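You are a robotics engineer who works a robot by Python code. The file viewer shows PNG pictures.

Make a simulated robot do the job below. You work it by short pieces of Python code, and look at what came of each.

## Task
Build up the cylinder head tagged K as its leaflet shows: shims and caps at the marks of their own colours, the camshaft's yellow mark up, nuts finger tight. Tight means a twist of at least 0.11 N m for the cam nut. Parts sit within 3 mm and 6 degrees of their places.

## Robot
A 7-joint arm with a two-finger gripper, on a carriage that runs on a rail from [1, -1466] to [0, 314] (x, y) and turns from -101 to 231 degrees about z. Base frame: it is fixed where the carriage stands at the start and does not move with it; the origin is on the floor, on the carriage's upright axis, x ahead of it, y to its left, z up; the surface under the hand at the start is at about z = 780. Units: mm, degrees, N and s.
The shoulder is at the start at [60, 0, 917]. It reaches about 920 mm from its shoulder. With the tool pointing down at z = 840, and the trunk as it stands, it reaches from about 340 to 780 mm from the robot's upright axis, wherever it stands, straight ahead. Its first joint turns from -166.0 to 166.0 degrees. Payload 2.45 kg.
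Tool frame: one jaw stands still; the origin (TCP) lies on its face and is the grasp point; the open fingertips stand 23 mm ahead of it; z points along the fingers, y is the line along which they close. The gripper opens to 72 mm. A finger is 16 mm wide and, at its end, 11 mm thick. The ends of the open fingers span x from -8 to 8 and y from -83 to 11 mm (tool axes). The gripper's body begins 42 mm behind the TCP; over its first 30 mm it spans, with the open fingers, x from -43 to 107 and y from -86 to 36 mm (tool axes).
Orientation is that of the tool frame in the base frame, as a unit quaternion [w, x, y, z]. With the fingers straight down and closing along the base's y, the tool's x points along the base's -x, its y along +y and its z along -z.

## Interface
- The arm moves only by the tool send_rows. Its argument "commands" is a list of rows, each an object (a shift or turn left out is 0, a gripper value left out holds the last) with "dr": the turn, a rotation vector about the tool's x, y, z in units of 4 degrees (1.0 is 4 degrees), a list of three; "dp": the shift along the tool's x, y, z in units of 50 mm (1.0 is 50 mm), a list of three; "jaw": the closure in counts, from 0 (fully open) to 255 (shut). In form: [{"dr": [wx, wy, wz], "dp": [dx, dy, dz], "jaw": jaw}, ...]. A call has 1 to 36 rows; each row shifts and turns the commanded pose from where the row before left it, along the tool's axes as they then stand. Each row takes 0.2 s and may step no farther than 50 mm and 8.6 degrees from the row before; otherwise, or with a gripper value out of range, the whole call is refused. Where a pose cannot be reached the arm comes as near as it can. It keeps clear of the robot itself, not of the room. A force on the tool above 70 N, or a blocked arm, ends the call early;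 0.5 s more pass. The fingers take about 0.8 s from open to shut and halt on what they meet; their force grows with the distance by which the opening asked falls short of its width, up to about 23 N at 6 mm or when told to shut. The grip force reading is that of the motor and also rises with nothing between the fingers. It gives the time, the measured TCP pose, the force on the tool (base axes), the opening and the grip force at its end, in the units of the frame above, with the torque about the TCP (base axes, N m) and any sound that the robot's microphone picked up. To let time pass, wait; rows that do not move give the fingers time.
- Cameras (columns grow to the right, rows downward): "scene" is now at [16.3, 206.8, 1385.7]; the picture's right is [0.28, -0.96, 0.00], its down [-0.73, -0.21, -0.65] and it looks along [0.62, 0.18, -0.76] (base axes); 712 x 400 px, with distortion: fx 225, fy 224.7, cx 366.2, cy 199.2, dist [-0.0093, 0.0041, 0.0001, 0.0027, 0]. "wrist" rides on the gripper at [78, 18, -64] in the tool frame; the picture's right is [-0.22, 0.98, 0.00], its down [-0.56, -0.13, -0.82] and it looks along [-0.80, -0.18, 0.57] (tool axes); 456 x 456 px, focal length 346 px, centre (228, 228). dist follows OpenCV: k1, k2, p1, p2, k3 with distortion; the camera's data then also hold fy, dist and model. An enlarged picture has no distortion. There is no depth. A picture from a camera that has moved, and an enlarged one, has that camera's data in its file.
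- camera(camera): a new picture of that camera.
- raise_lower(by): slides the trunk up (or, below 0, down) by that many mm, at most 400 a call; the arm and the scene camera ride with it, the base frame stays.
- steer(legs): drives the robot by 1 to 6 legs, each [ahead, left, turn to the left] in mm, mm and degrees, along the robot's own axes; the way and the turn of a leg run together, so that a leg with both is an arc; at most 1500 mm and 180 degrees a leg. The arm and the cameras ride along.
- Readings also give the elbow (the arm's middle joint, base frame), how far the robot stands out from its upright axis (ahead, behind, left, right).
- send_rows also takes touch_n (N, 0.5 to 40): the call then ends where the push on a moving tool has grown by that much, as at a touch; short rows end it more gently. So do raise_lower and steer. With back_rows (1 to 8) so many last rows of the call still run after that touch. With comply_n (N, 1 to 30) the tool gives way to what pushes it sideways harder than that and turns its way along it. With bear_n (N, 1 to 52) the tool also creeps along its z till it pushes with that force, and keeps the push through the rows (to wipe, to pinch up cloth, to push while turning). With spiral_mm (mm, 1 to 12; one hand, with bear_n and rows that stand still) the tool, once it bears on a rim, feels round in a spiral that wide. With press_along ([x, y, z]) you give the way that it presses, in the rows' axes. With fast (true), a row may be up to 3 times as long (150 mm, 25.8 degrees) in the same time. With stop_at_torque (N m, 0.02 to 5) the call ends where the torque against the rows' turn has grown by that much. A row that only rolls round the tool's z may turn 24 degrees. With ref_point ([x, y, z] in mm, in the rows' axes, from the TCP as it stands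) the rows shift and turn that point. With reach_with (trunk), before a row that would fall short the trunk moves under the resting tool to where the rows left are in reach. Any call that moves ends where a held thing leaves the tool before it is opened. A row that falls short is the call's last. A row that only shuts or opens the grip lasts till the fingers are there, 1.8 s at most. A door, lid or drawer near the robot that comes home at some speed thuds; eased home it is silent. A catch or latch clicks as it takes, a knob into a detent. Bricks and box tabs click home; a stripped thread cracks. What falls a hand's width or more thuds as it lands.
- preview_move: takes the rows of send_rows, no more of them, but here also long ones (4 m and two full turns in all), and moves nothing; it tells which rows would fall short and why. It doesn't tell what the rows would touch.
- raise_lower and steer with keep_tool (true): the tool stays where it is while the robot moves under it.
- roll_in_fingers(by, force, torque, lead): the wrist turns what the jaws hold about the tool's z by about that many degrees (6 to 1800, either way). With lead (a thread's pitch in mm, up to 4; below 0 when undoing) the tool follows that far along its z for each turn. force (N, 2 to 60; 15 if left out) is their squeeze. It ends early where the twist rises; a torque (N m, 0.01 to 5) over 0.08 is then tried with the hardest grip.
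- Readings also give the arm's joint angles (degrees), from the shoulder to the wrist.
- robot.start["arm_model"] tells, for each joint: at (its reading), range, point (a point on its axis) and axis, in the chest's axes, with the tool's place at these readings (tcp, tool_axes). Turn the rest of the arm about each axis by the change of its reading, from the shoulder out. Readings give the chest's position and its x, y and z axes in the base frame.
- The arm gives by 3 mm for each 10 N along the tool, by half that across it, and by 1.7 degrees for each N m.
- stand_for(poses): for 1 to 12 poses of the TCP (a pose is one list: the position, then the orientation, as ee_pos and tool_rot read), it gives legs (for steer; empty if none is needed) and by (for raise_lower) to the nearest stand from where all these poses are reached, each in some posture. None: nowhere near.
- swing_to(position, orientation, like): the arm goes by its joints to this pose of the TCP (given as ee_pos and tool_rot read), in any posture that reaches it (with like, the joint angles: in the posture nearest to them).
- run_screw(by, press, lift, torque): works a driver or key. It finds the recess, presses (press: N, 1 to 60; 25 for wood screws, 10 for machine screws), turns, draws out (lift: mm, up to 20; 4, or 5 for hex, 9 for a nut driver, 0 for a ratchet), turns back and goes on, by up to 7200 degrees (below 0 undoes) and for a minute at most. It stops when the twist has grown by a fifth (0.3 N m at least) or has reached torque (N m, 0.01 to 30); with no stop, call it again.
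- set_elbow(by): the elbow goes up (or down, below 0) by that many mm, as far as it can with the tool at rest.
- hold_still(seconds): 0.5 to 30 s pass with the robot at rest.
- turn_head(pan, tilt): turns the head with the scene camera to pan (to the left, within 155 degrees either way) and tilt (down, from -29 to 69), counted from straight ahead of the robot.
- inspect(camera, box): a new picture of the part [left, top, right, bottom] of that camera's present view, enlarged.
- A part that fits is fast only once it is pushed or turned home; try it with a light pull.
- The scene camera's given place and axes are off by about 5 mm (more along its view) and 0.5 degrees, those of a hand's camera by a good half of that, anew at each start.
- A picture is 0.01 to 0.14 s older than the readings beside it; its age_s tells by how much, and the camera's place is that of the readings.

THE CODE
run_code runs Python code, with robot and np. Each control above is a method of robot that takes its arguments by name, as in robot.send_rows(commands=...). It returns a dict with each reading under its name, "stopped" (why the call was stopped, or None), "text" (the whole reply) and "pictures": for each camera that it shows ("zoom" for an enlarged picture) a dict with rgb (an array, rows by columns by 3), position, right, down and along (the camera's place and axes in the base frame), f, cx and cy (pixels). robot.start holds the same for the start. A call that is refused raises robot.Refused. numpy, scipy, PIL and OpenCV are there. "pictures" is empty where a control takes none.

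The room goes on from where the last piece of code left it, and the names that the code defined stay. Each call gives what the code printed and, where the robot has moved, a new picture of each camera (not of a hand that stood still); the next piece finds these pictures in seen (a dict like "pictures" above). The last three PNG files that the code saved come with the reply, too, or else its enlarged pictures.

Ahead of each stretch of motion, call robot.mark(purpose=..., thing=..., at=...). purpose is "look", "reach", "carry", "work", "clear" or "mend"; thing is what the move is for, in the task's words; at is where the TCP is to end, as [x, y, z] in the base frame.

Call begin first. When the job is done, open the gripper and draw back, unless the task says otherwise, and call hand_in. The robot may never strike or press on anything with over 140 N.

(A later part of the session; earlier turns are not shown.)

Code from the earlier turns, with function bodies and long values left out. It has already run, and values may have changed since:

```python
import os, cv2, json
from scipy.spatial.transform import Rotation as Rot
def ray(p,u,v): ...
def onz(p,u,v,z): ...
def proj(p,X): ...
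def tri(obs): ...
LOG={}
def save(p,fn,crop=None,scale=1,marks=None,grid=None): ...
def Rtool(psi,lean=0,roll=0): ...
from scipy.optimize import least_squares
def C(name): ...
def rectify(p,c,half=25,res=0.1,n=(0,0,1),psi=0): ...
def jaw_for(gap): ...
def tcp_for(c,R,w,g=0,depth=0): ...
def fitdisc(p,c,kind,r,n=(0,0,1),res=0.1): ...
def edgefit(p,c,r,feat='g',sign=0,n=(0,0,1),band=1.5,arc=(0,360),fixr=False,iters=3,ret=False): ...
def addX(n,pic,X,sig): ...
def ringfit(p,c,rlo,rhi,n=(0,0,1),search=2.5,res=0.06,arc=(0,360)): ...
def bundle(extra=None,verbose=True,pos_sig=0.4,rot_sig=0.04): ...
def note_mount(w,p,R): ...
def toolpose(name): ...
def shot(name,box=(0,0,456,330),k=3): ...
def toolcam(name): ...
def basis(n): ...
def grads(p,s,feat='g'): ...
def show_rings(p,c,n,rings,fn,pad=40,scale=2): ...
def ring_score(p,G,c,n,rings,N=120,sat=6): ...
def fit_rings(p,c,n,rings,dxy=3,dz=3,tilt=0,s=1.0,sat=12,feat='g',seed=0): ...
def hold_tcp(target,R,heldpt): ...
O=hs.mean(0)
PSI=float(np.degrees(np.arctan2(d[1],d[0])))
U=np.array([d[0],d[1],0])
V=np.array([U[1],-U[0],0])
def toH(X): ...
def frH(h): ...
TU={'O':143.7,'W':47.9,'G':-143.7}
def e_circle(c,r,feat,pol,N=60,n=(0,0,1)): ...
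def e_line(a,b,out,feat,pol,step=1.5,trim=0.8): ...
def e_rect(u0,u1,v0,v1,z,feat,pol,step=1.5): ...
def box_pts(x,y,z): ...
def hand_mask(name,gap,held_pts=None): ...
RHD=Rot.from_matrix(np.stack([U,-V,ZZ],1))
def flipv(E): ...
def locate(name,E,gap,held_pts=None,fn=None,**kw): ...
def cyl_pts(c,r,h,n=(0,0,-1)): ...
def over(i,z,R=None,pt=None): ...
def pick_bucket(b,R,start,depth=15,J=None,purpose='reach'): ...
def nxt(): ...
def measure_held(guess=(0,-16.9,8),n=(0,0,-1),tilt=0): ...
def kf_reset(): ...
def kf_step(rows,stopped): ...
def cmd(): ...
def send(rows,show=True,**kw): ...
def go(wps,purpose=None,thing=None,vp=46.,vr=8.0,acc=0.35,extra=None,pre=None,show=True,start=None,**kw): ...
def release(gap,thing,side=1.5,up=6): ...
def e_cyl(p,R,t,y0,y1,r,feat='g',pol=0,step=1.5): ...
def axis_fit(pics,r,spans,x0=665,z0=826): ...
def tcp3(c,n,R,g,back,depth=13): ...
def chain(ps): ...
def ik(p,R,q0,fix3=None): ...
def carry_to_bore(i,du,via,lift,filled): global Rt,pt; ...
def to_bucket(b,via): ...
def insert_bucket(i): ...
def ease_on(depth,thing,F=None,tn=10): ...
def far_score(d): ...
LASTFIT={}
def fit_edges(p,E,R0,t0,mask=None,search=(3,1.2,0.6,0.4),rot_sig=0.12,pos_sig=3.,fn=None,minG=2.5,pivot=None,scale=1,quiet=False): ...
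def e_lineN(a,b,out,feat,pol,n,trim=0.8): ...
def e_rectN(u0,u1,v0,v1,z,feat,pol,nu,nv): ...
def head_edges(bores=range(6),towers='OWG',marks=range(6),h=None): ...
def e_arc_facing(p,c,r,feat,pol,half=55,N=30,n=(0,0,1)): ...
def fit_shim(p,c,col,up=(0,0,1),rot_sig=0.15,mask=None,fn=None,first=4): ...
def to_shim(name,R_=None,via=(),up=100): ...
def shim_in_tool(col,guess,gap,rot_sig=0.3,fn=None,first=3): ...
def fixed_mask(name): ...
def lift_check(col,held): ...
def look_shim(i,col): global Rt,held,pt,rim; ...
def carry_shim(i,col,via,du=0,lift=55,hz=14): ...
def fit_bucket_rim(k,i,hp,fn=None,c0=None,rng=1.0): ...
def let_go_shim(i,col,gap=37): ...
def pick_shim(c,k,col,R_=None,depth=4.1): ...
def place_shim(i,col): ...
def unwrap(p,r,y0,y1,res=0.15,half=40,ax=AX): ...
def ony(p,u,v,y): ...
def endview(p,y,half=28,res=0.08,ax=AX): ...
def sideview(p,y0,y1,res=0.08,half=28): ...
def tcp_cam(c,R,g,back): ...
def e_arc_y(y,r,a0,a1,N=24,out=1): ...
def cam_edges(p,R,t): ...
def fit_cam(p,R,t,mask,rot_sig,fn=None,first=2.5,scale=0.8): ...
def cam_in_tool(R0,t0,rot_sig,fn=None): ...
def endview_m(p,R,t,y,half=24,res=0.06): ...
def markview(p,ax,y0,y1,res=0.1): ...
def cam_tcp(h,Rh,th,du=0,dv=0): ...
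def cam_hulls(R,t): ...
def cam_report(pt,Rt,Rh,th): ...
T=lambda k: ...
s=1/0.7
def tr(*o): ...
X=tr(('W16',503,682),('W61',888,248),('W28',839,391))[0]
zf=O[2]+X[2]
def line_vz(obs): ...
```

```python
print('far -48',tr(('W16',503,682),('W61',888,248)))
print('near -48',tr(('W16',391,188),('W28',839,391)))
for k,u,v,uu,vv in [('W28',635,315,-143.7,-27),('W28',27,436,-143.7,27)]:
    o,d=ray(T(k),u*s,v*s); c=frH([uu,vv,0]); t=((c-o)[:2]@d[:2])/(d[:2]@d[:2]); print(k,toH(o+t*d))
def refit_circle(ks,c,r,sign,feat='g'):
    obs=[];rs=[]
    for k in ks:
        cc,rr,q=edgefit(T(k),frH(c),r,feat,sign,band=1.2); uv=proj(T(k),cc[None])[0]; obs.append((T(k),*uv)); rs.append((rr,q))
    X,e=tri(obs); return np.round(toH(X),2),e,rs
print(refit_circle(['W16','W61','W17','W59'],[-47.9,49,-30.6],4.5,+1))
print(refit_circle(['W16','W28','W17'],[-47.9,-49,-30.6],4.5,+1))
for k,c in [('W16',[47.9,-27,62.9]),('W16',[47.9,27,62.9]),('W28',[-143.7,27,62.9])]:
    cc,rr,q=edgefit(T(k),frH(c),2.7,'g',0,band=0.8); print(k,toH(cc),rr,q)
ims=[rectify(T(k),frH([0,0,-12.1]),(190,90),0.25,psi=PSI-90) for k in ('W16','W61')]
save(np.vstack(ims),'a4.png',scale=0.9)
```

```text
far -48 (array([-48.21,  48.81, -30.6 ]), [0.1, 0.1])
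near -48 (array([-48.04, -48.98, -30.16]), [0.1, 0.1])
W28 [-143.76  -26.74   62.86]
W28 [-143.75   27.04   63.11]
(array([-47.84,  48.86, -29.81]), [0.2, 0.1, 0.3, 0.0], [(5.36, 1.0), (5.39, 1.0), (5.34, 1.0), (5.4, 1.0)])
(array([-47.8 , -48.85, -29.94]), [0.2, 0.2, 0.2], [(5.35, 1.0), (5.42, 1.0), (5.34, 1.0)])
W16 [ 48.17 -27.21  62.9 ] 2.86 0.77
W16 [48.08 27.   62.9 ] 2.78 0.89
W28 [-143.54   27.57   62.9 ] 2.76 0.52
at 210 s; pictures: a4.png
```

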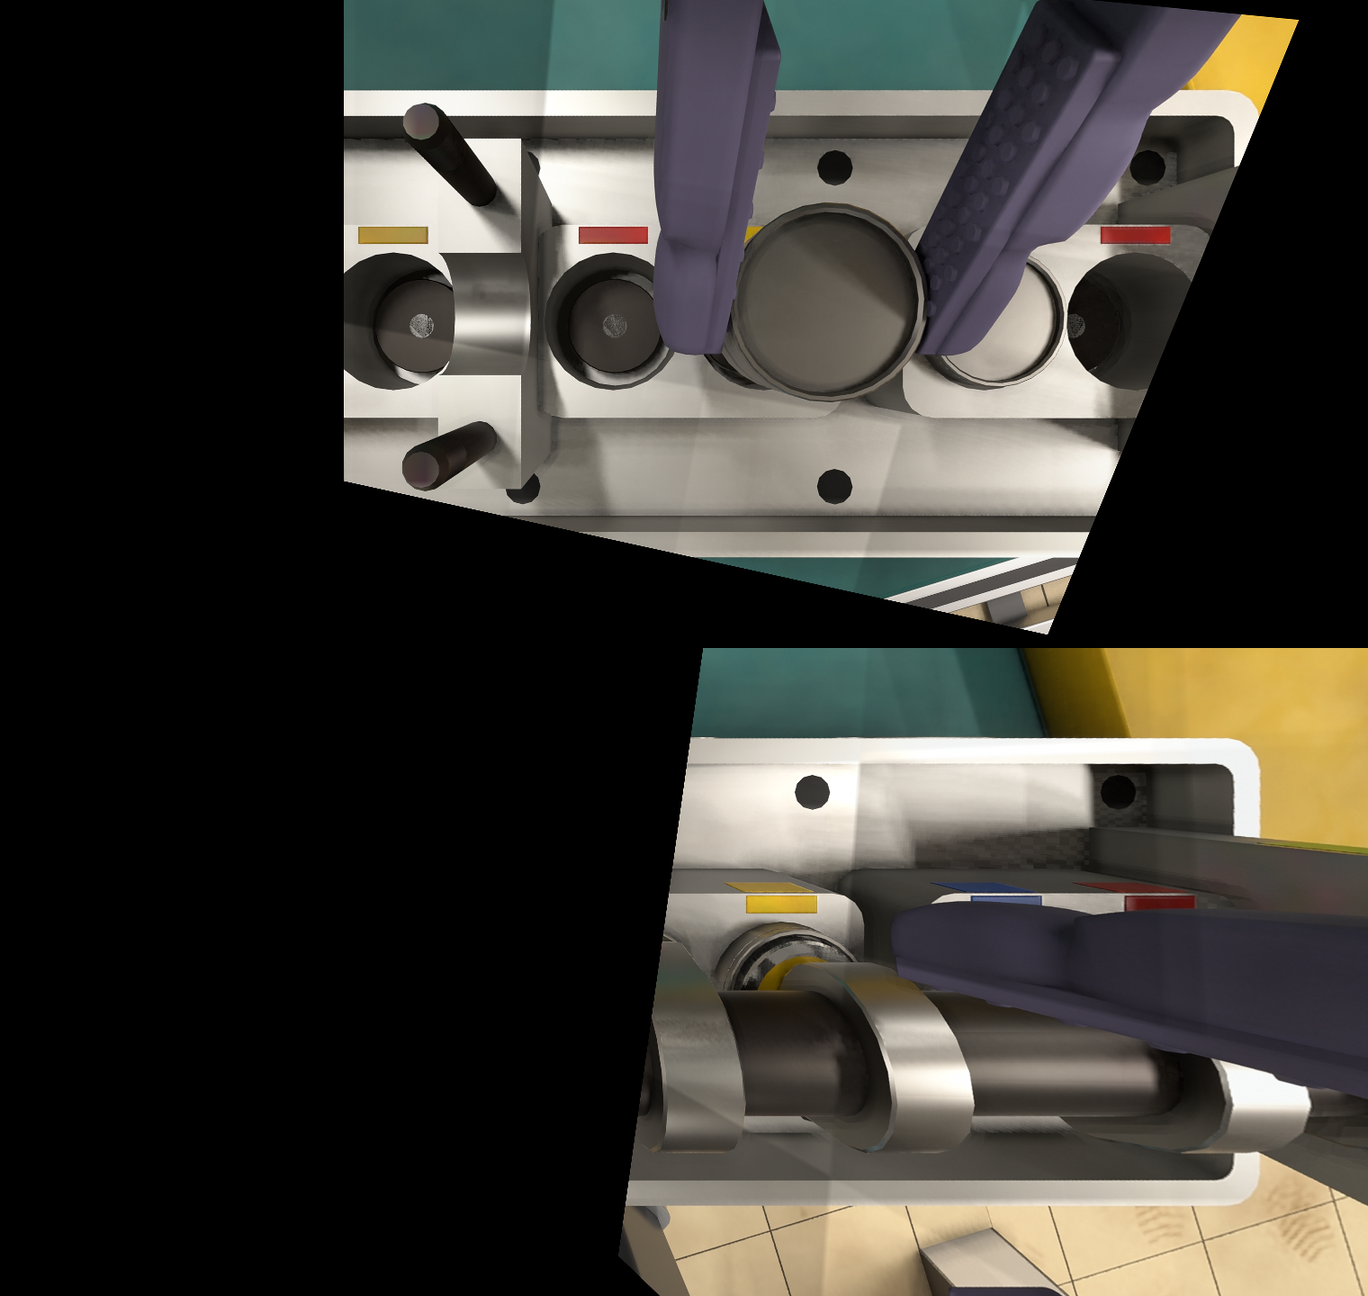

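```python
RP=dict(z=-12.,vo=64.9,vi=57.9,uo=159.7,ui=152.7)
def rim_edges(h=None,sides=(1,-1),ends=(1,-1)):
    h=h or RP; E=[]
    for s_ in sides:
        E+=e_lineN((-145,s_*h['vo'],h['z']),(145,s_*h['vo'],h['z']),(0,s_,0),'g',-1,120)+e_lineN((-145,s_*h['vi'],h['z']),(145,s_*h['vi'],h['z']),(0,s_,0),'g',+1,120)
    for s_ in ends:
        E+=e_lineN((s_*h['uo'],-52,h['z']),(s_*h['uo'],52,h['z']),(s_,0,0),'g',-1,70)+e_lineN((s_*h['ui'],-52,h['z']),(s_*h['ui'],52,h['z']),(s_,0,0),'g',+1,70)
    return E
def hole_edges(us=(-143.7,-47.9,47.9,143.7),vs=(48.87,-48.87)):
    return sum([e_circle((u,v,-29.87),5.38,'g',+1,N=36) for u in us for v in vs],[])
def tip_edges(lst): return sum([e_circle((TU[t],v,62.9),2.78,'g',0,N=24) for t,v in lst],[])
obs=[]
for k,gap in [('W16',35),('W17',35),('W61',42),('W59',32),('W28',35),('W20',35),('W54',30),('W38',30)]:
    W=T(k); fit_edges(W,flipv(rim_edges()),RHD,O,hand_mask(k,gap),search=(1.0,),rot_sig=1e-4,pos_sig=1e-4,quiet=True,minG=5)
    obs.append((W,dict(LASTFIT)))
ks=list(RP)
def res(x):
    X=RHD.apply(np.array([e[0] for e in flipv(rim_edges(dict(zip(ks,x))))]))+O
    return np.concatenate([((proj(W,X[L['i']])-L['tg'])*L['nn']).sum(1)/L['ppm'] for W,L in obs])
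s_=least_squares(res,[RP[k] for k in ks],loss='cauchy',f_scale=0.1); RP=dict(zip(ks,s_.x)); print(RP,len(s_.fun),np.median(np.abs(s_.fun)))
for k in ['W4','W18','W29']:
    print(k,np.round(toolpose(k)[0]),LOG[k]['rgb'].shape)
save(C('W18'),'a1.png',scale=0.5)
```

```text
{'z': np.float64(-12.068698163962509), 'vo': np.float64(64.91154114162399), 'vi': np.float64(57.844271440266915), 'uo': np.float64(159.78286553727557), 'ui': np.float64(152.6542737592277)} 1405 0.04710287769566354
W4 [565. 646. 933.] (1041, 1825, 3)
W18 [393. 730. 861.] (1321, 1825, 3)
W29 [510. 587. 852.] (1203, 1203, 3)
at 210 s; pictures: a1.png
```

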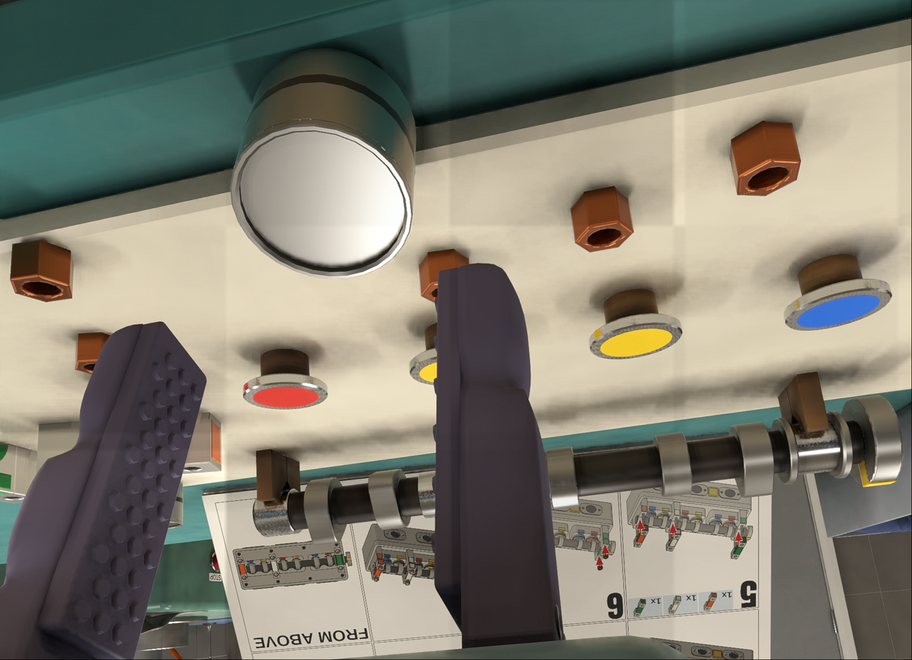

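```python
def Rz(a): return Rot.from_euler('z',a,degrees=True)
CAPF={'O':'o','G':'n','W':'g'}
def cap_edges(col,outline=True):
    E=e_circle((27,0,0),4.5,'g',+1,N=48)+e_circle((-27,0,0),4.5,'g',+1,N=48)
    if col!='W': E+=e_rectN(-16.2,16.2,-7.5,7.5,0.1,CAPF[col],-1,24,14)
    if outline: E+=e_rectN(-37.6,37.6,-8.6,8.6,0,'g',0,40,14)
    return E
OFF=21.; DEP=11.
def cap_grip(Rc,tc,g=3.,off=OFF,dep=DEP):
    R=Rc*Rtool(0); return tcp_for(tc+Rc.apply([off,0,0]),R,18,g,dep),R
RcO,tcO=Rz(-104.45),np.array([571.95,547.35,814.8])
pg,Rg=cap_grip(RcO,tcO); print(pg)
p0,R0=cmd()
r=go([(p0+[0,0,62],Rtool(-106),None,35),([562,300,1005],None,jaw_for(26),90),(pg+[0,0,100],Rg,jaw_for(26),60),(pg+[0,0,38],Rg,jaw_for(26))],'reach','orange cap')
k=nxt(); shot(k,(0,0,456,330),k=4); W=C(k)
RcO,tcO=fit_edges(W,cap_edges('O'),RcO,tcO,hand_mask(k,26),search=(4,1.5,0.6,0.4),rot_sig=0.6,pivot=tcO,fn='f1.png',scale=0.7)
print(k,tcO,RcO.as_euler('ZYX',degrees=True))
```

```text
[578.33 524.02 826.8 ]
t 213.7 tcp [576.6, 524.5, 863.7] q [0.002, 0.791, 0.612, 0.0] F [-0.6, 0.1, -0.4] T [0.01, 0.0, -0.01] gap 25.6 grip 0.0 stop None j [-1.0, 47.6, -18.1, 93.9, 7.3, 48.3, 95.6]
    ["joints allow a turn about the tool's z of: [170.0, -320.0]"]
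   rows 15 err [-1.73  0.48 -1.1 ] rot err [-0.18 -0.14 -0.09]
   fit: shift [-0.33  0.48 -0.8 ] +- [0.1  0.1  0.26] rot [ 0.24 -0.09  0.12] n 185 inl 164
W62 [571.62 547.83 814.  ] [-104.33    0.25    0.03]
at 214 s; pictures: scene, wrist, f1.png
```

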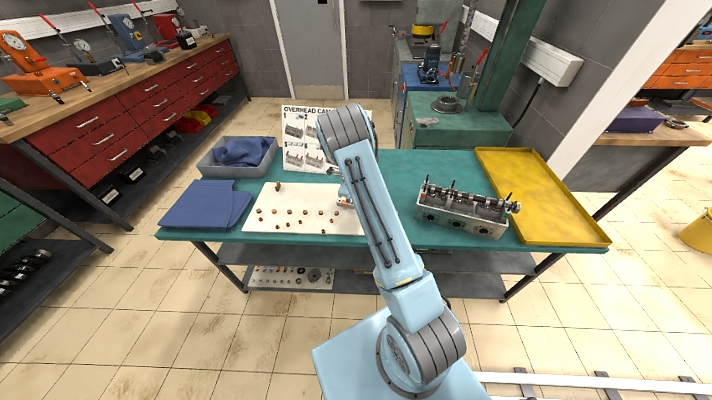

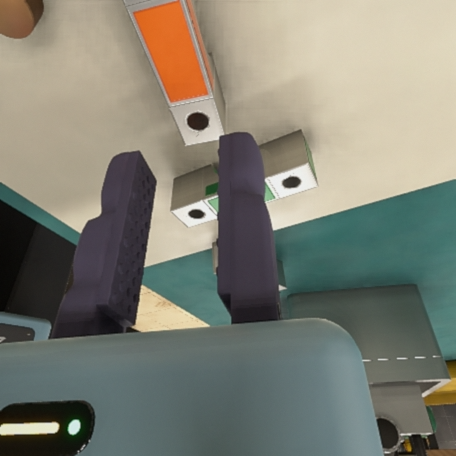

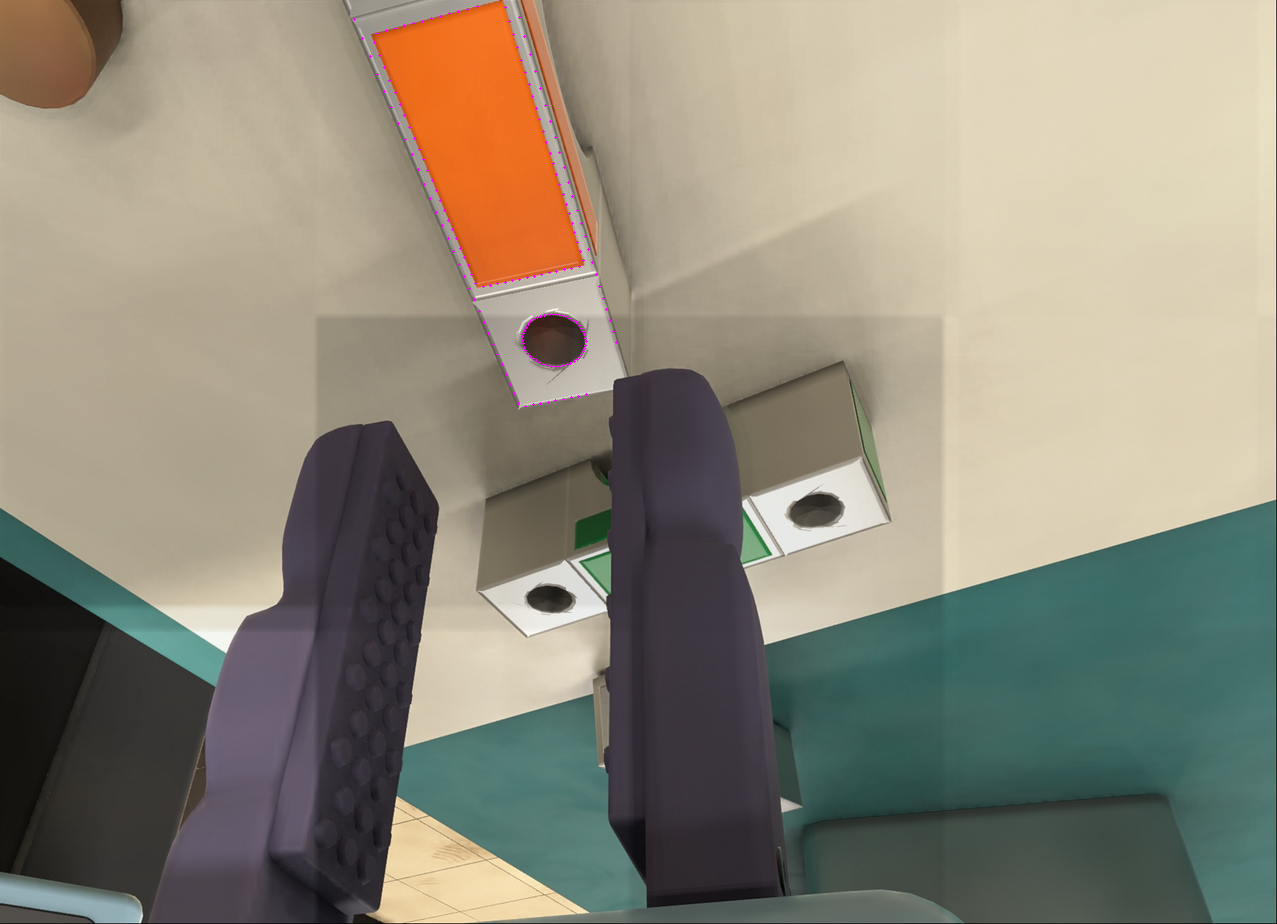

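```python
OFF=23.; DEP=13.
RcO=Rz(RcO.as_euler('ZYX',degrees=True)[0])
p1,Rg=cap_grip(RcO,tcO,2.0,OFF,DEP); p2,_=cap_grip(RcO,tcO,0.4,OFF,DEP)
r=go([(p1+[0,0,16],Rg,None,6),(p1+[0,0,4],Rg,None,3),(p2,Rg,None)],'reach','orange cap',vp=20,start=toolpose(k),extra=[{'jaw':255},{}])
k=nxt(); shot(k,(0,0,456,330),k=4)
def held_cap(k,col,Rh=None,th=None,fn='f2.png',first=2.5,quiet=False):
    if Rh is None: Rh=Rtool(0).inv(); th=np.array([OFF,-9,23-DEP])
    m=hand_mask(k,17.5)
    tc=toolcam(k); m=np.zeros(tc['rgb'].shape[:2],np.uint8)
    for b in [box_pts((-9,9),(-0.5,15),(-42,23.5)),box_pts((-9,9),(-33,-17.5),(-42,th[2]))]: cv2.fillConvexPoly(m,cv2.convexHull(np.clip(proj(tc,b),-2e4,2e4).astype(np.int32)),1)
    Rh,th=fit_edges(tc,cap_edges(col),Rh,th,m>0,search=(first,1.0,0.5,0.35),rot_sig=1.5,pivot=th,fn=fn,scale=0.7,quiet=quiet)
    print('   held',th,'ypr',(Rtool(0)*Rh).as_euler('ZYX',degrees=True)); return Rh,th
Rh,th=held_cap(k,'O')
```

```text
t 216.0 tcp [576.4, 523.2, 823.7] q [0.002, 0.788, 0.615, 0.0] F [0.3, 0.3, 0.3] T [0.02, 0.03, 0.0] gap 17.9 grip 22.9 stop None j [0.0, 51.3, -16.7, 94.5, 10.2, 43.3, 95.2]
    ['mean force: [-0.02, -0.44, 0.26]', "joints allow a turn about the tool's z of: [170.0, -320.0]"]
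   rows 7 err [ 1.37 -0.02 -0.3 ] rot err [-0.18 -0.14  0.27]
   fit: shift [ 0.41 -0.13 -0.08] +- [0.11 0.06 0.16] rot [-0.04  0.07 -0.49] n 208 inl 182
   held [23.41 -9.13  9.92] ypr [0.49 0.07 0.04]
at 216 s; pictures: scene, wrist, f2.png
```

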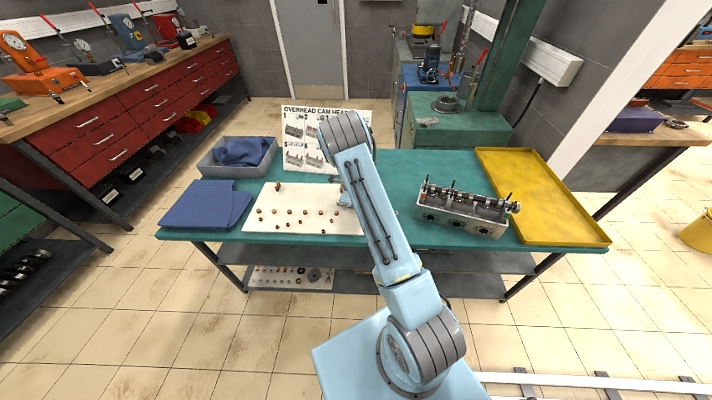

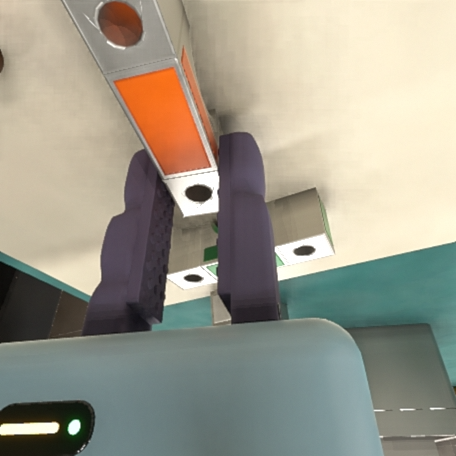

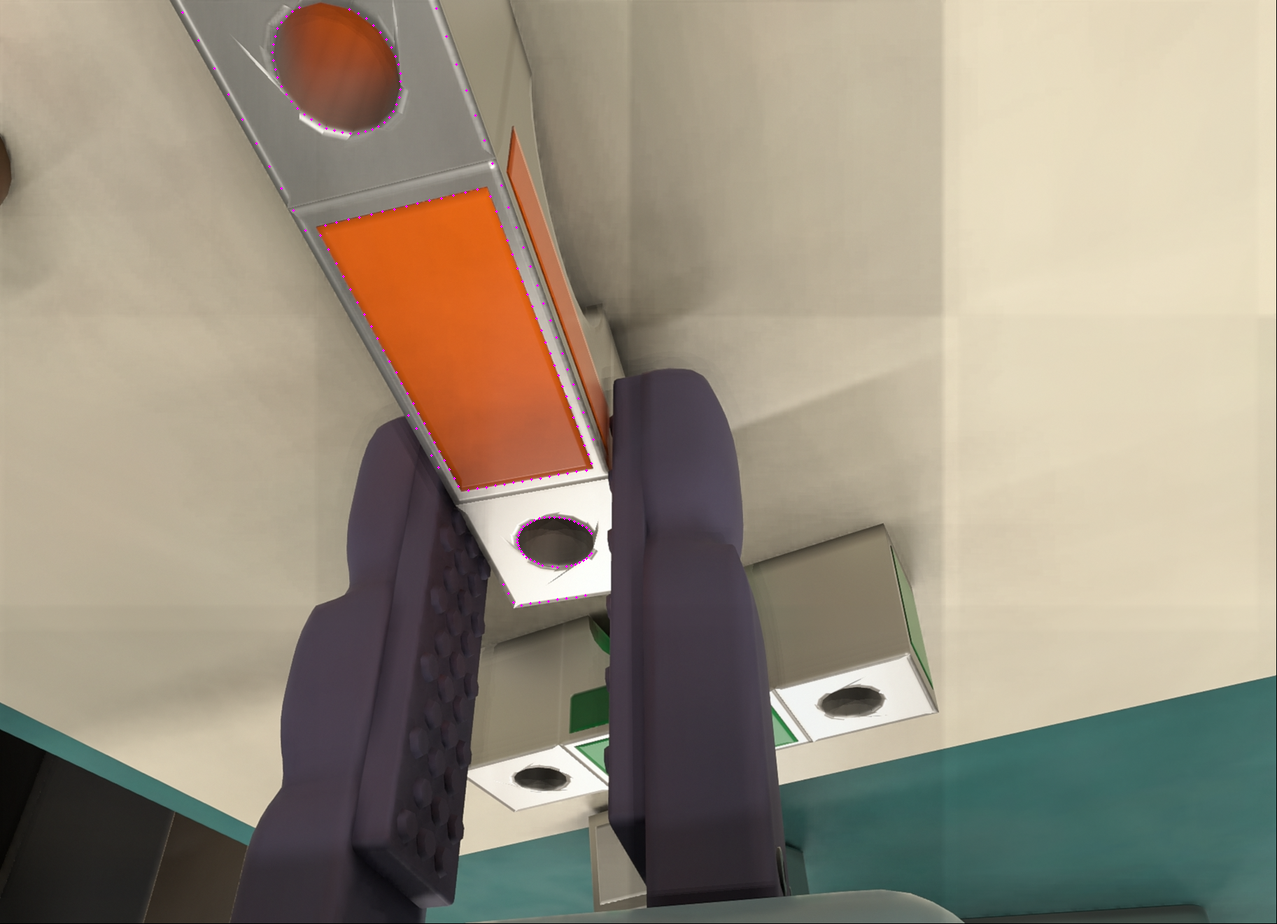

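```python
RCAP=Rz(PSI-90)
def tool_for(Rc,tc,Rh,th): R=Rc*Rh.inv(); return np.array(tc)-R.apply(th),R
def cap_hull(Rh,th): return [Rh.apply(box_pts((-38.5,38.5),(-9.5,9.5),(-24.5,0.5)))+th]
def head_far(t):
    return rim_edges(sides=(1,))+hole_edges(vs=(48.87,))+head_edges(bores=[],towers=t,marks=[])
ph,Rp=tool_for(RCAP,frH([TU['O'],0,95.5]),Rh,th); print(ph)
p0,R0=cmd()
r=go([(p0+[0,0,60],R0,None,35),([585,370,1015],None,None,70),(ph+[0,12,22],Rp,None,15),(ph,Rp,None)],'carry','orange cap',vp=40,vr=7,extra=[{}])
k=nxt(); shot(k,(0,0,456,330),k=4)
Rh,th=held_cap(k,'O',Rh,th)
pt,Rt=locate(k,head_far('OW'),18,cap_hull(Rh,th),fn='f1.png',scale=0.7,rot_sig=0.3)
def cap_rep(pt,Rt,Rh,th):
    Rc=Rt*Rh; tc=pt+Rt.apply(th)
    print('   cap top centre',toH(tc),'ypr',(RCAP.inv()*Rc).as_euler('ZYX',degrees=True),'hole bottoms',toH(tc+Rc.apply([27,0,-24])),toH(tc+Rc.apply([-27,0,-24])))
cap_rep(pt,Rt,Rh,th)
```

```text
[602.04 240.45 986.23]
t 220.0 tcp [600.9, 240.3, 985.3] q [0.0, 0.155, 0.988, 0.001] F [0.1, -0.4, -0.8] T [-0.01, 0.02, 0.04] gap 17.9 grip 23.5 stop None j [40.9, 36.3, 0.7, 88.7, -17.8, 64.4, -9.6]
    ["joints allow a turn about the tool's z of: [290.0, -190.0]"]
   rows 18 err [-1.14 -0.15 -0.93] rot err [ 0.17  0.04 -0.15]
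   fit: shift [ 0.08  0.04 -0.1 ] +- [0.12 0.07 0.19] rot [-0.3   0.21 -0.04] n 215 inl 142
   held [23.49 -9.09  9.82] ypr [0.53 0.28 0.34]
   fit: shift [-0.09 -0.41 -1.14] +- [0.22 0.12 0.12] rot [ 0.01 -0.05 -0.02] n 175 inl 170
   cap top centre [142.98  -0.09  94.51] ypr [-0.11  0.24  0.47] hole bottoms [143.13  26.81  70.4 ] [143.23 -27.19  70.63]
at 220 s; pictures: scene, wrist, f2.png, f1.png
```

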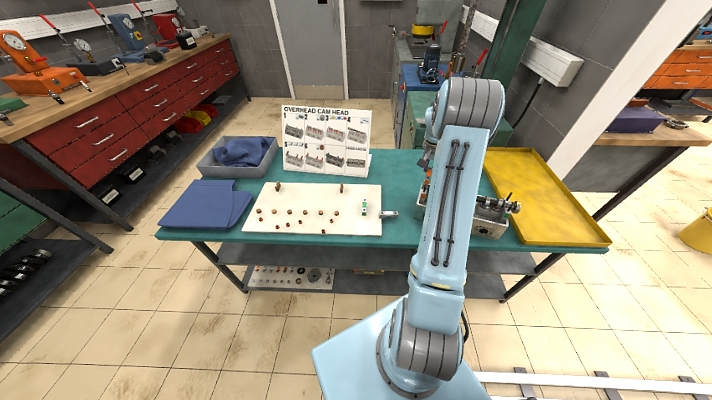

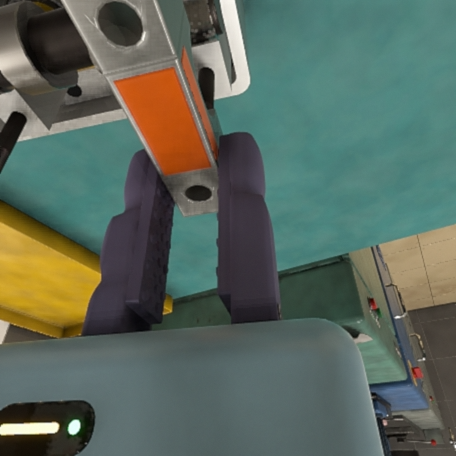

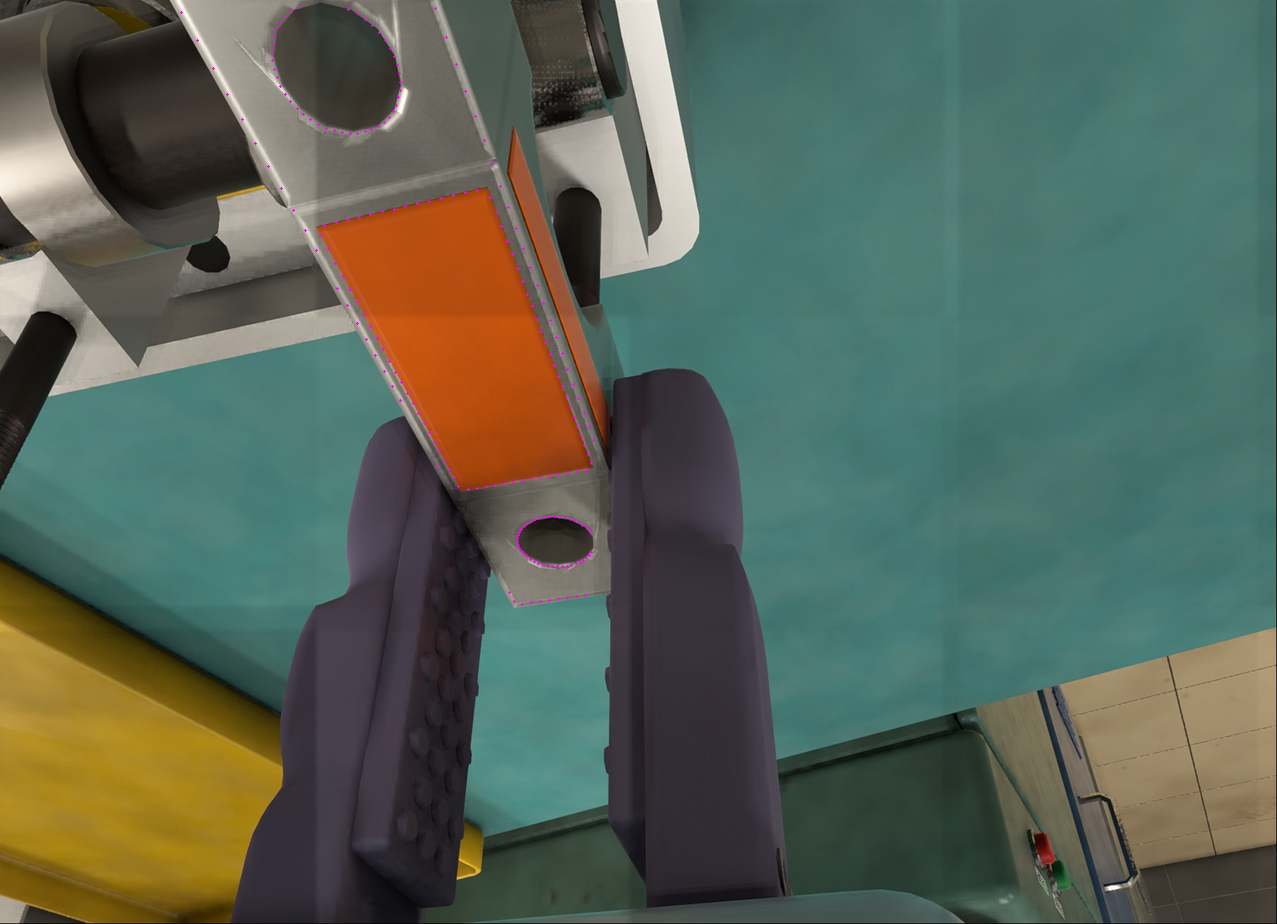

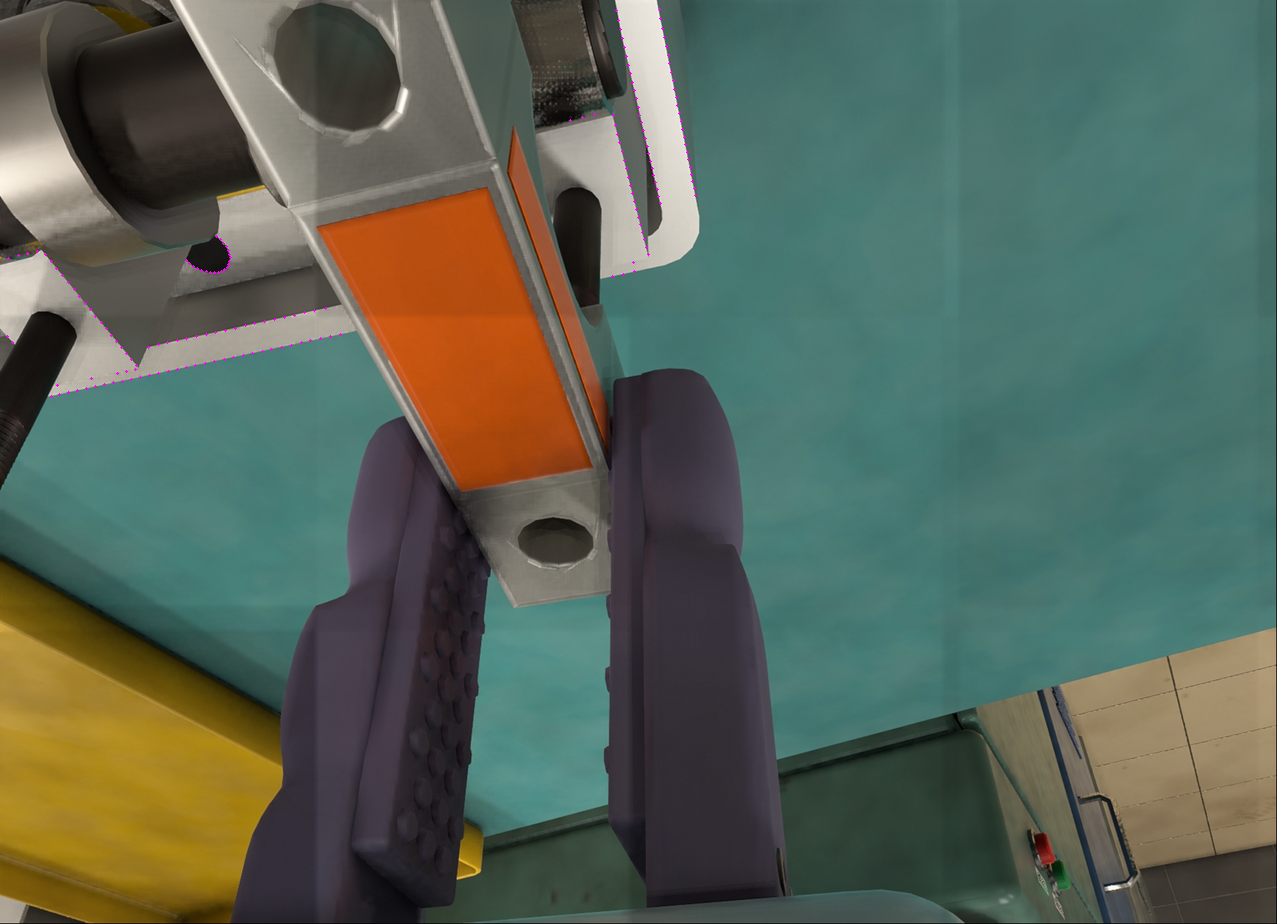

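```python
def lower_cap(t,pt,Rt,Rh,th,thing,zend=49.0,tn=4,du=0.):
    e=(Rtool(0)*Rh).as_euler('ZYX',degrees=True); Rh2=Rtool(0).inv()*Rot.from_euler('ZYX',[e[0],e[1],0.1],degrees=True)
    z0=toH(pt+Rt.apply(th))[2]
    pa,Ra=tool_for(RCAP,frH([TU[t]+du,0,min(z0-3,89.5)]),Rh2,th); pb,_=tool_for(RCAP,frH([TU[t]+du,0,zend]),Rh2,th)
    return go([(pa,Ra,None,1.5),(pb,Ra,None)],'carry',thing,vp=4.5,acc=0.5,start=(pt,Rt),touch_n=tn)
r=lower_cap('O',pt,Rt,Rh,th,'orange cap')
k=nxt(); shot(k,(0,0,456,330),k=4)
Rh,th=held_cap(k,'O',Rh,th)
pt,Rt=locate(k,head_far('OW'),18,cap_hull(Rh,th),fn='f1.png',scale=0.7,rot_sig=0.3); cap_rep(pt,Rt,Rh,th)
```

```text
t 222.7 tcp [601.5, 240.8, 940.2] q [0.001, 0.151, 0.989, -0.003] F [-0.2, -0.2, 1.7] T [0.0, 0.0, 0.03] gap 17.9 grip 22.8 stop None j [40.5, 39.5, 0.5, 91.4, -16.1, 57.1, -7.2]
    ["joints allow a turn about the tool's z of: [290.0, -190.0]"]
   rows 12 err [-0.58  0.4   0.5 ] rot err [-0.18  0.18  0.36]
   fit: shift [-0.24 -0.1   0.26] +- [0.12 0.07 0.19] rot [ 0.35 -0.51 -0.17] n 176 inl 139
   held [23.25 -9.2  10.08] ypr [ 0.7  -0.23 -0.02]
   fit: shift [-0.85  0.35 -2.44] +- [0.3  0.26 0.21] rot [-0.03 -0.09 -0.09] n 136 inl 132
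   cap top centre [143.41  -0.36  49.63] ypr [ 0.54 -0.36 -0.29] hole bottoms [143.54  26.79  25.8 ] [143.04 -27.21  25.46]
at 223 s; pictures: scene, wrist, f2.png, f1.png
```

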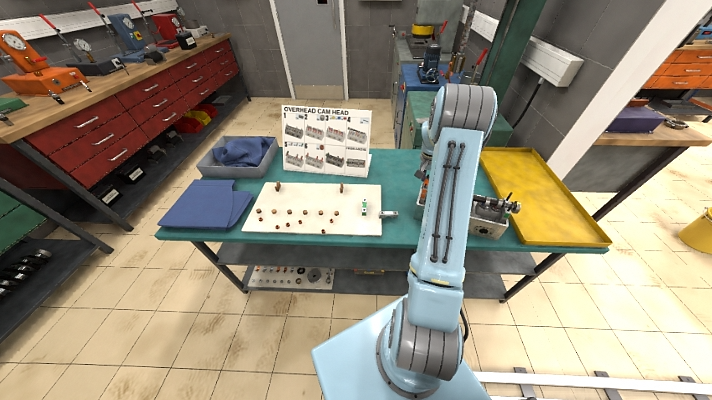

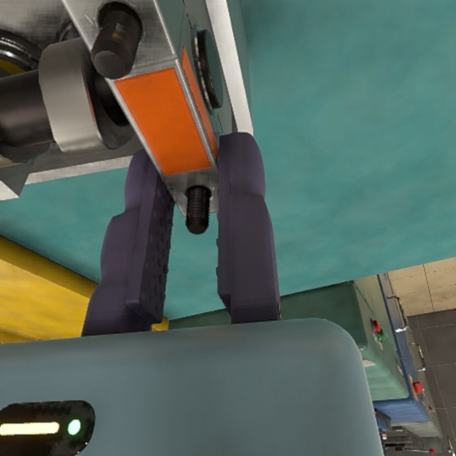

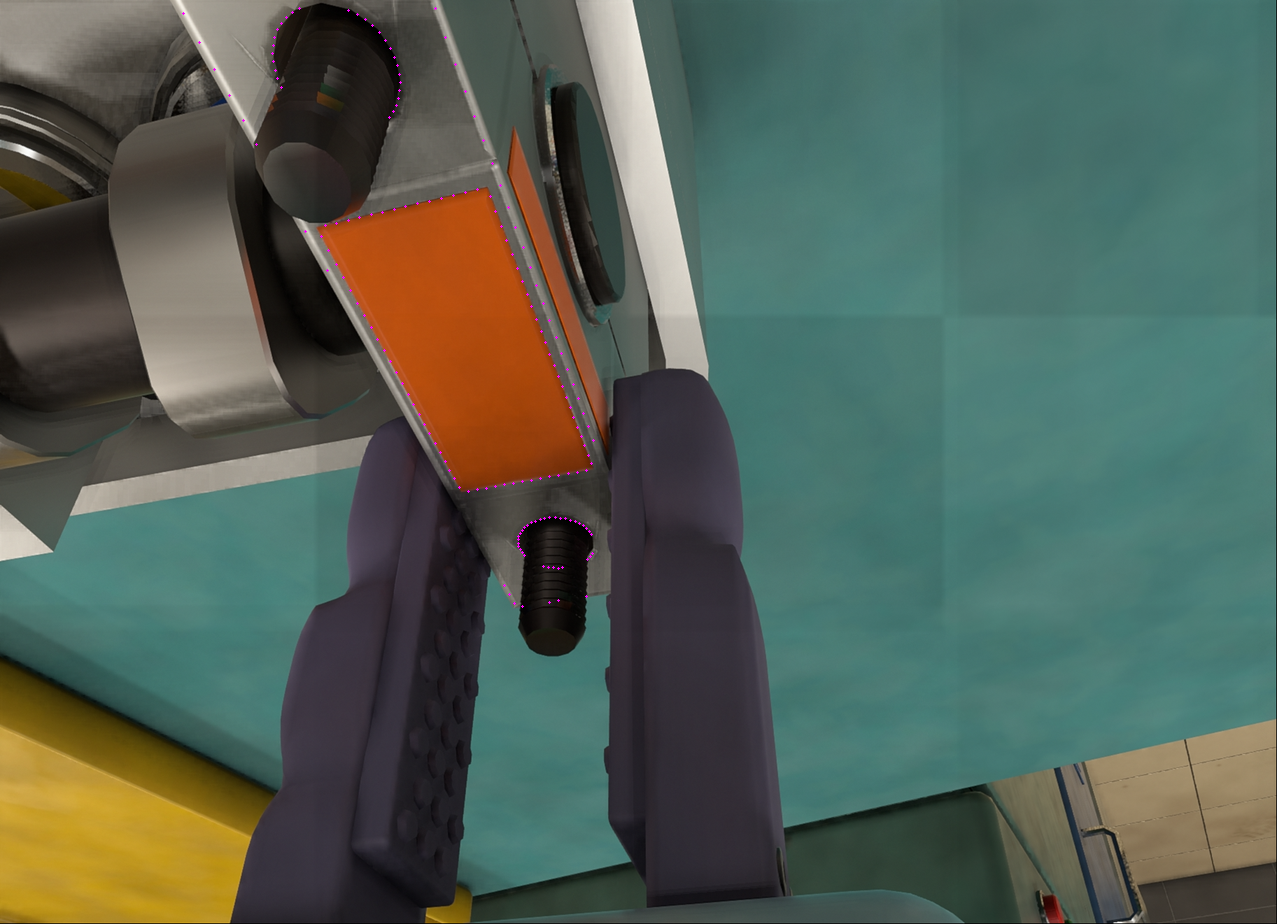

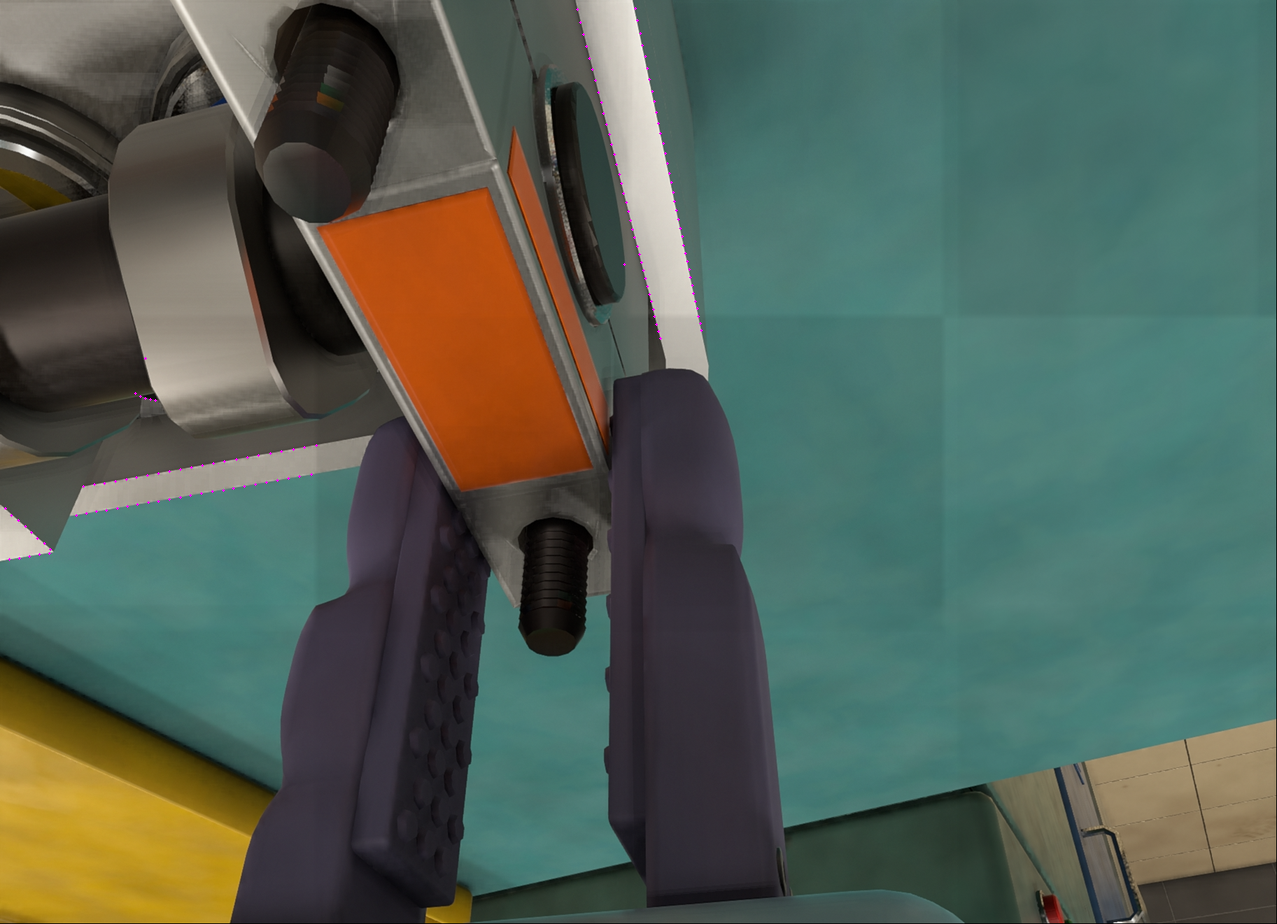

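```python
def release_cap(thing,gap=22.5,ease=0.9):
    p,R=cmd(); robot.mark(purpose='clear',thing=thing,at=[round(float(v),1) for v in p+[0,0,14]])
    return send([{'jaw':jaw_for(gap)},{'dp':[0,ease/50,0]},{'dp':[0,0,-5/50]},{'dp':[0,0,-9/50]}])
a,b=np.array([520.4,397.3,813.9]),np.array([529.6,344.9,805.7]); d=(b-a)/np.linalg.norm(b-a)
RcW=Rot.from_euler('ZY',[np.degrees(np.arctan2(d[1],d[0])),np.degrees(np.arcsin(-d[2]))],degrees=True); tcW=(a+b)/2
pg,Rg=cap_grip(RcW,tcW,3,OFF,DEP); print(pg,RcW.as_euler('ZYX',degrees=True))
p0,R0=cmd()
robot.mark(purpose='clear',thing='orange cap',at=[round(float(v),1) for v in p0+[0,0,12]])
send([{'jaw':jaw_for(22.5)},{'dp':[0,0.9/50,0]}])
p0,R0=cmd(); nW=RcW.apply([0,0,1])
r=go([(p0+[0,0,62],R0,None,25),(pg+[8,12,175],None,jaw_for(26),60),(pg+[0,0,75],Rg,jaw_for(26),25),(pg+36*nW,Rg,None)],'reach','white cap')
k=nxt(); shot(k,(0,0,456,330),k=4); W=C(k)
def cap_edges(col,outline=True):
    E=e_circle((27,0,0),4.5,'g',+1,N=48)+e_circle((-27,0,0),4.5,'g',+1,N=48)
    E+=e_rectN(-16.2,16.2,-7.5,7.5,0.1,CAPF[col],-1,24,14)
    if outline: E+=e_rectN(-37.6,37.6,-8.6,8.6,0,'g',0,40,14)
    return E
RcW,tcW=fit_edges(W,cap_edges('W'),RcW,tcW,hand_mask(k,26),search=(4,1.5,0.6,0.4),rot_sig=0.8,pivot=tcW,fn='f1.png',scale=0.7)
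print(k,tcW,RcW.as_euler('ZYX',degrees=True))
```

```text
[541.01 349.29 816.18] [-80.04   8.76   0.  ]
t 223.5 tcp [601.4, 240.8, 940.2] q [0.001, 0.151, 0.989, -0.003] F [0.8, -0.5, 0.2] T [0.01, 0.03, 0.02] gap 22.8 grip 0.0 stop None j [40.5, 39.5, 0.4, 91.4, -16.1, 57.1, -7.2]
    ["joints allow a turn about the tool's z of: [290.0, -190.0]"]
t 226.5 tcp [542.6, 344.0, 850.6] q [-0.058, 0.641, 0.764, 0.048] F [0.2, 0.1, 0.5] T [-0.02, 0.0, 0.01] gap 25.4 grip 0.1 stop None j [28.4, 42.2, -6.1, 107.9, 12.6, 39.5, 47.8]
    ["joints allow a turn about the tool's z of: [220.0, -280.0]"]
   rows 13 err [ 0.64  0.12 -1.16] rot err [-0.14  0.03  0.05]
   fit: shift [-0.96  2.91  2.95] +- [0.07 0.1  0.29] rot [ 0.83 -0.14 -0.71] n 169 inl 126
W66 [524.04 374.01 812.75] [-80.71   9.56   0.29]
at 226 s; pictures: scene, wrist, f1.png
```

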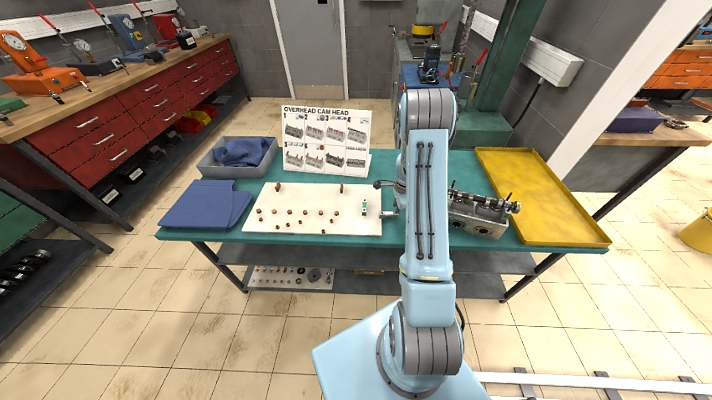

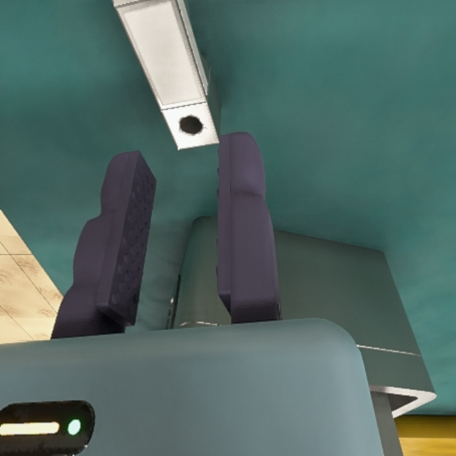

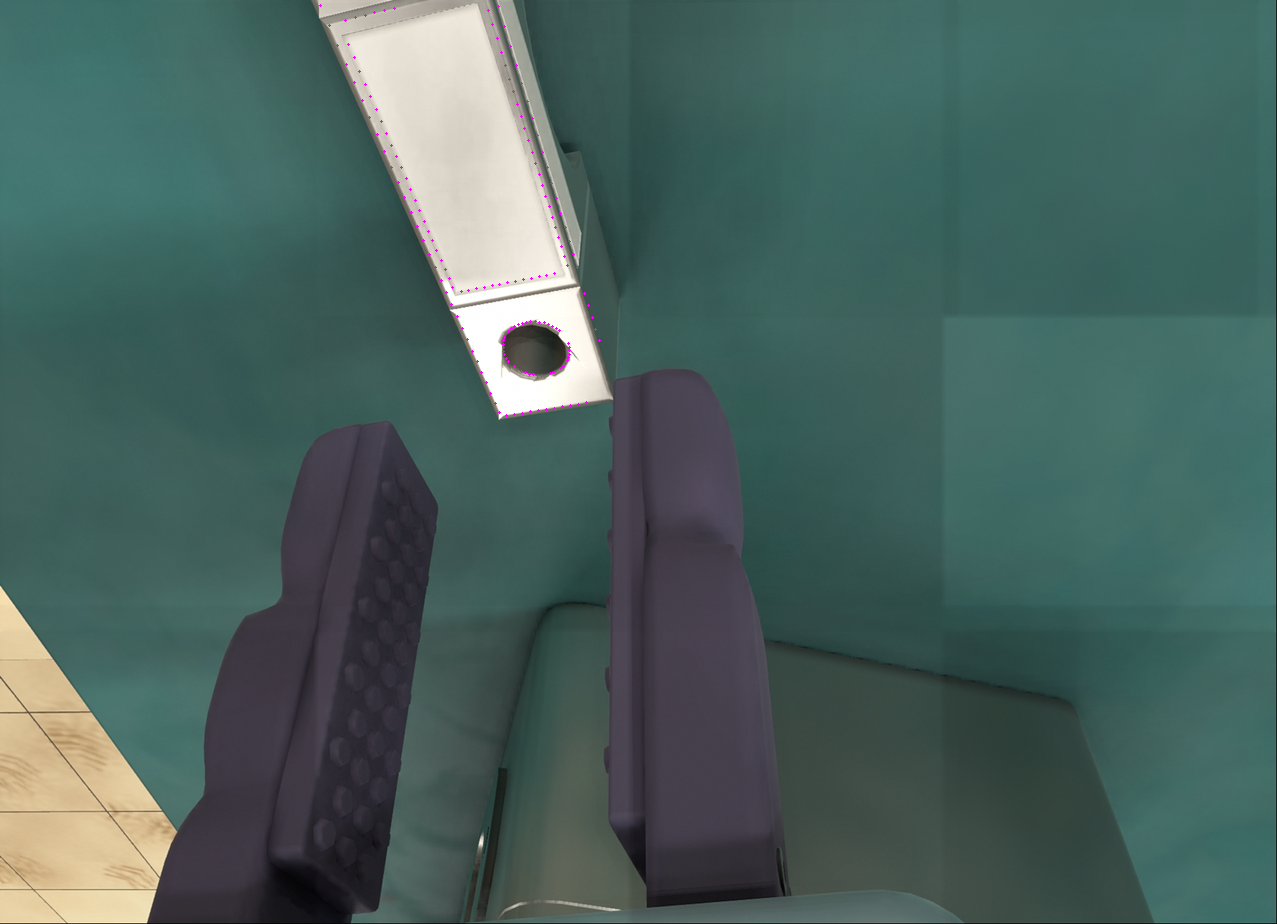

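```python
RcW=Rot.from_euler('ZY',[-80.04,8.76],degrees=True); tcW=(a+b)/2
E0=e_circle((27,0,0),4.5,'g',+1,N=48)+e_circle((-27,0,0),4.5,'g',+1,N=48)+e_rectN(-37.8,37.8,-8.8,8.8,-0.2,'g',-1,40,14)
RcW,tcW=fit_edges(W,E0,RcW,tcW,hand_mask(k,26),search=(2.5,1.0,0.6),rot_sig=0.4,pivot=tcW,pos_sig=1.5)
print(tcW,RcW.as_euler('ZYX',degrees=True))
E1=E0+e_rectN(-16.2,16.2,-7.5,7.5,0.1,'g',0,24,14)
RcW,tcW=fit_edges(W,E1,RcW,tcW,hand_mask(k,26),search=(0.6,0.4,0.3),rot_sig=0.4,pivot=tcW,minG=1.5)
print(tcW,RcW.as_euler('ZYX',degrees=True))
E2=E1+e_lineN((18,-9,0),(18,9,0),(1,0,0),'g',0,8)+e_lineN((-18,-9,0),(-18,9,0),(1,0,0),'g',0,8)+e_lineN((-38,9,-24),(38,9,-24),(1,0,0),'g',0,38)
save(W,'f1.png',crop=(400,0,1000,640),scale=1.6,marks=proj(W,RcW.apply(np.array([e[0] for e in E2]))+tcW))
```

```text
fit: shift [-2.54 -0.79 -3.69] +- [0.1  0.32 0.5 ] rot [-0.23 -0.33 -0.24] n 108 inl 79
[522.46 370.31 806.11] [-80.23   8.47   0.29]
   fit: shift [0.02 0.22 0.15] +- [0.06 0.09 0.26] rot [-0.28 -0.45  0.09] n 187 inl 162
[522.48 370.53 806.27] [-80.09   8.12   0.69]
at 226 s; pictures: f1.png
```

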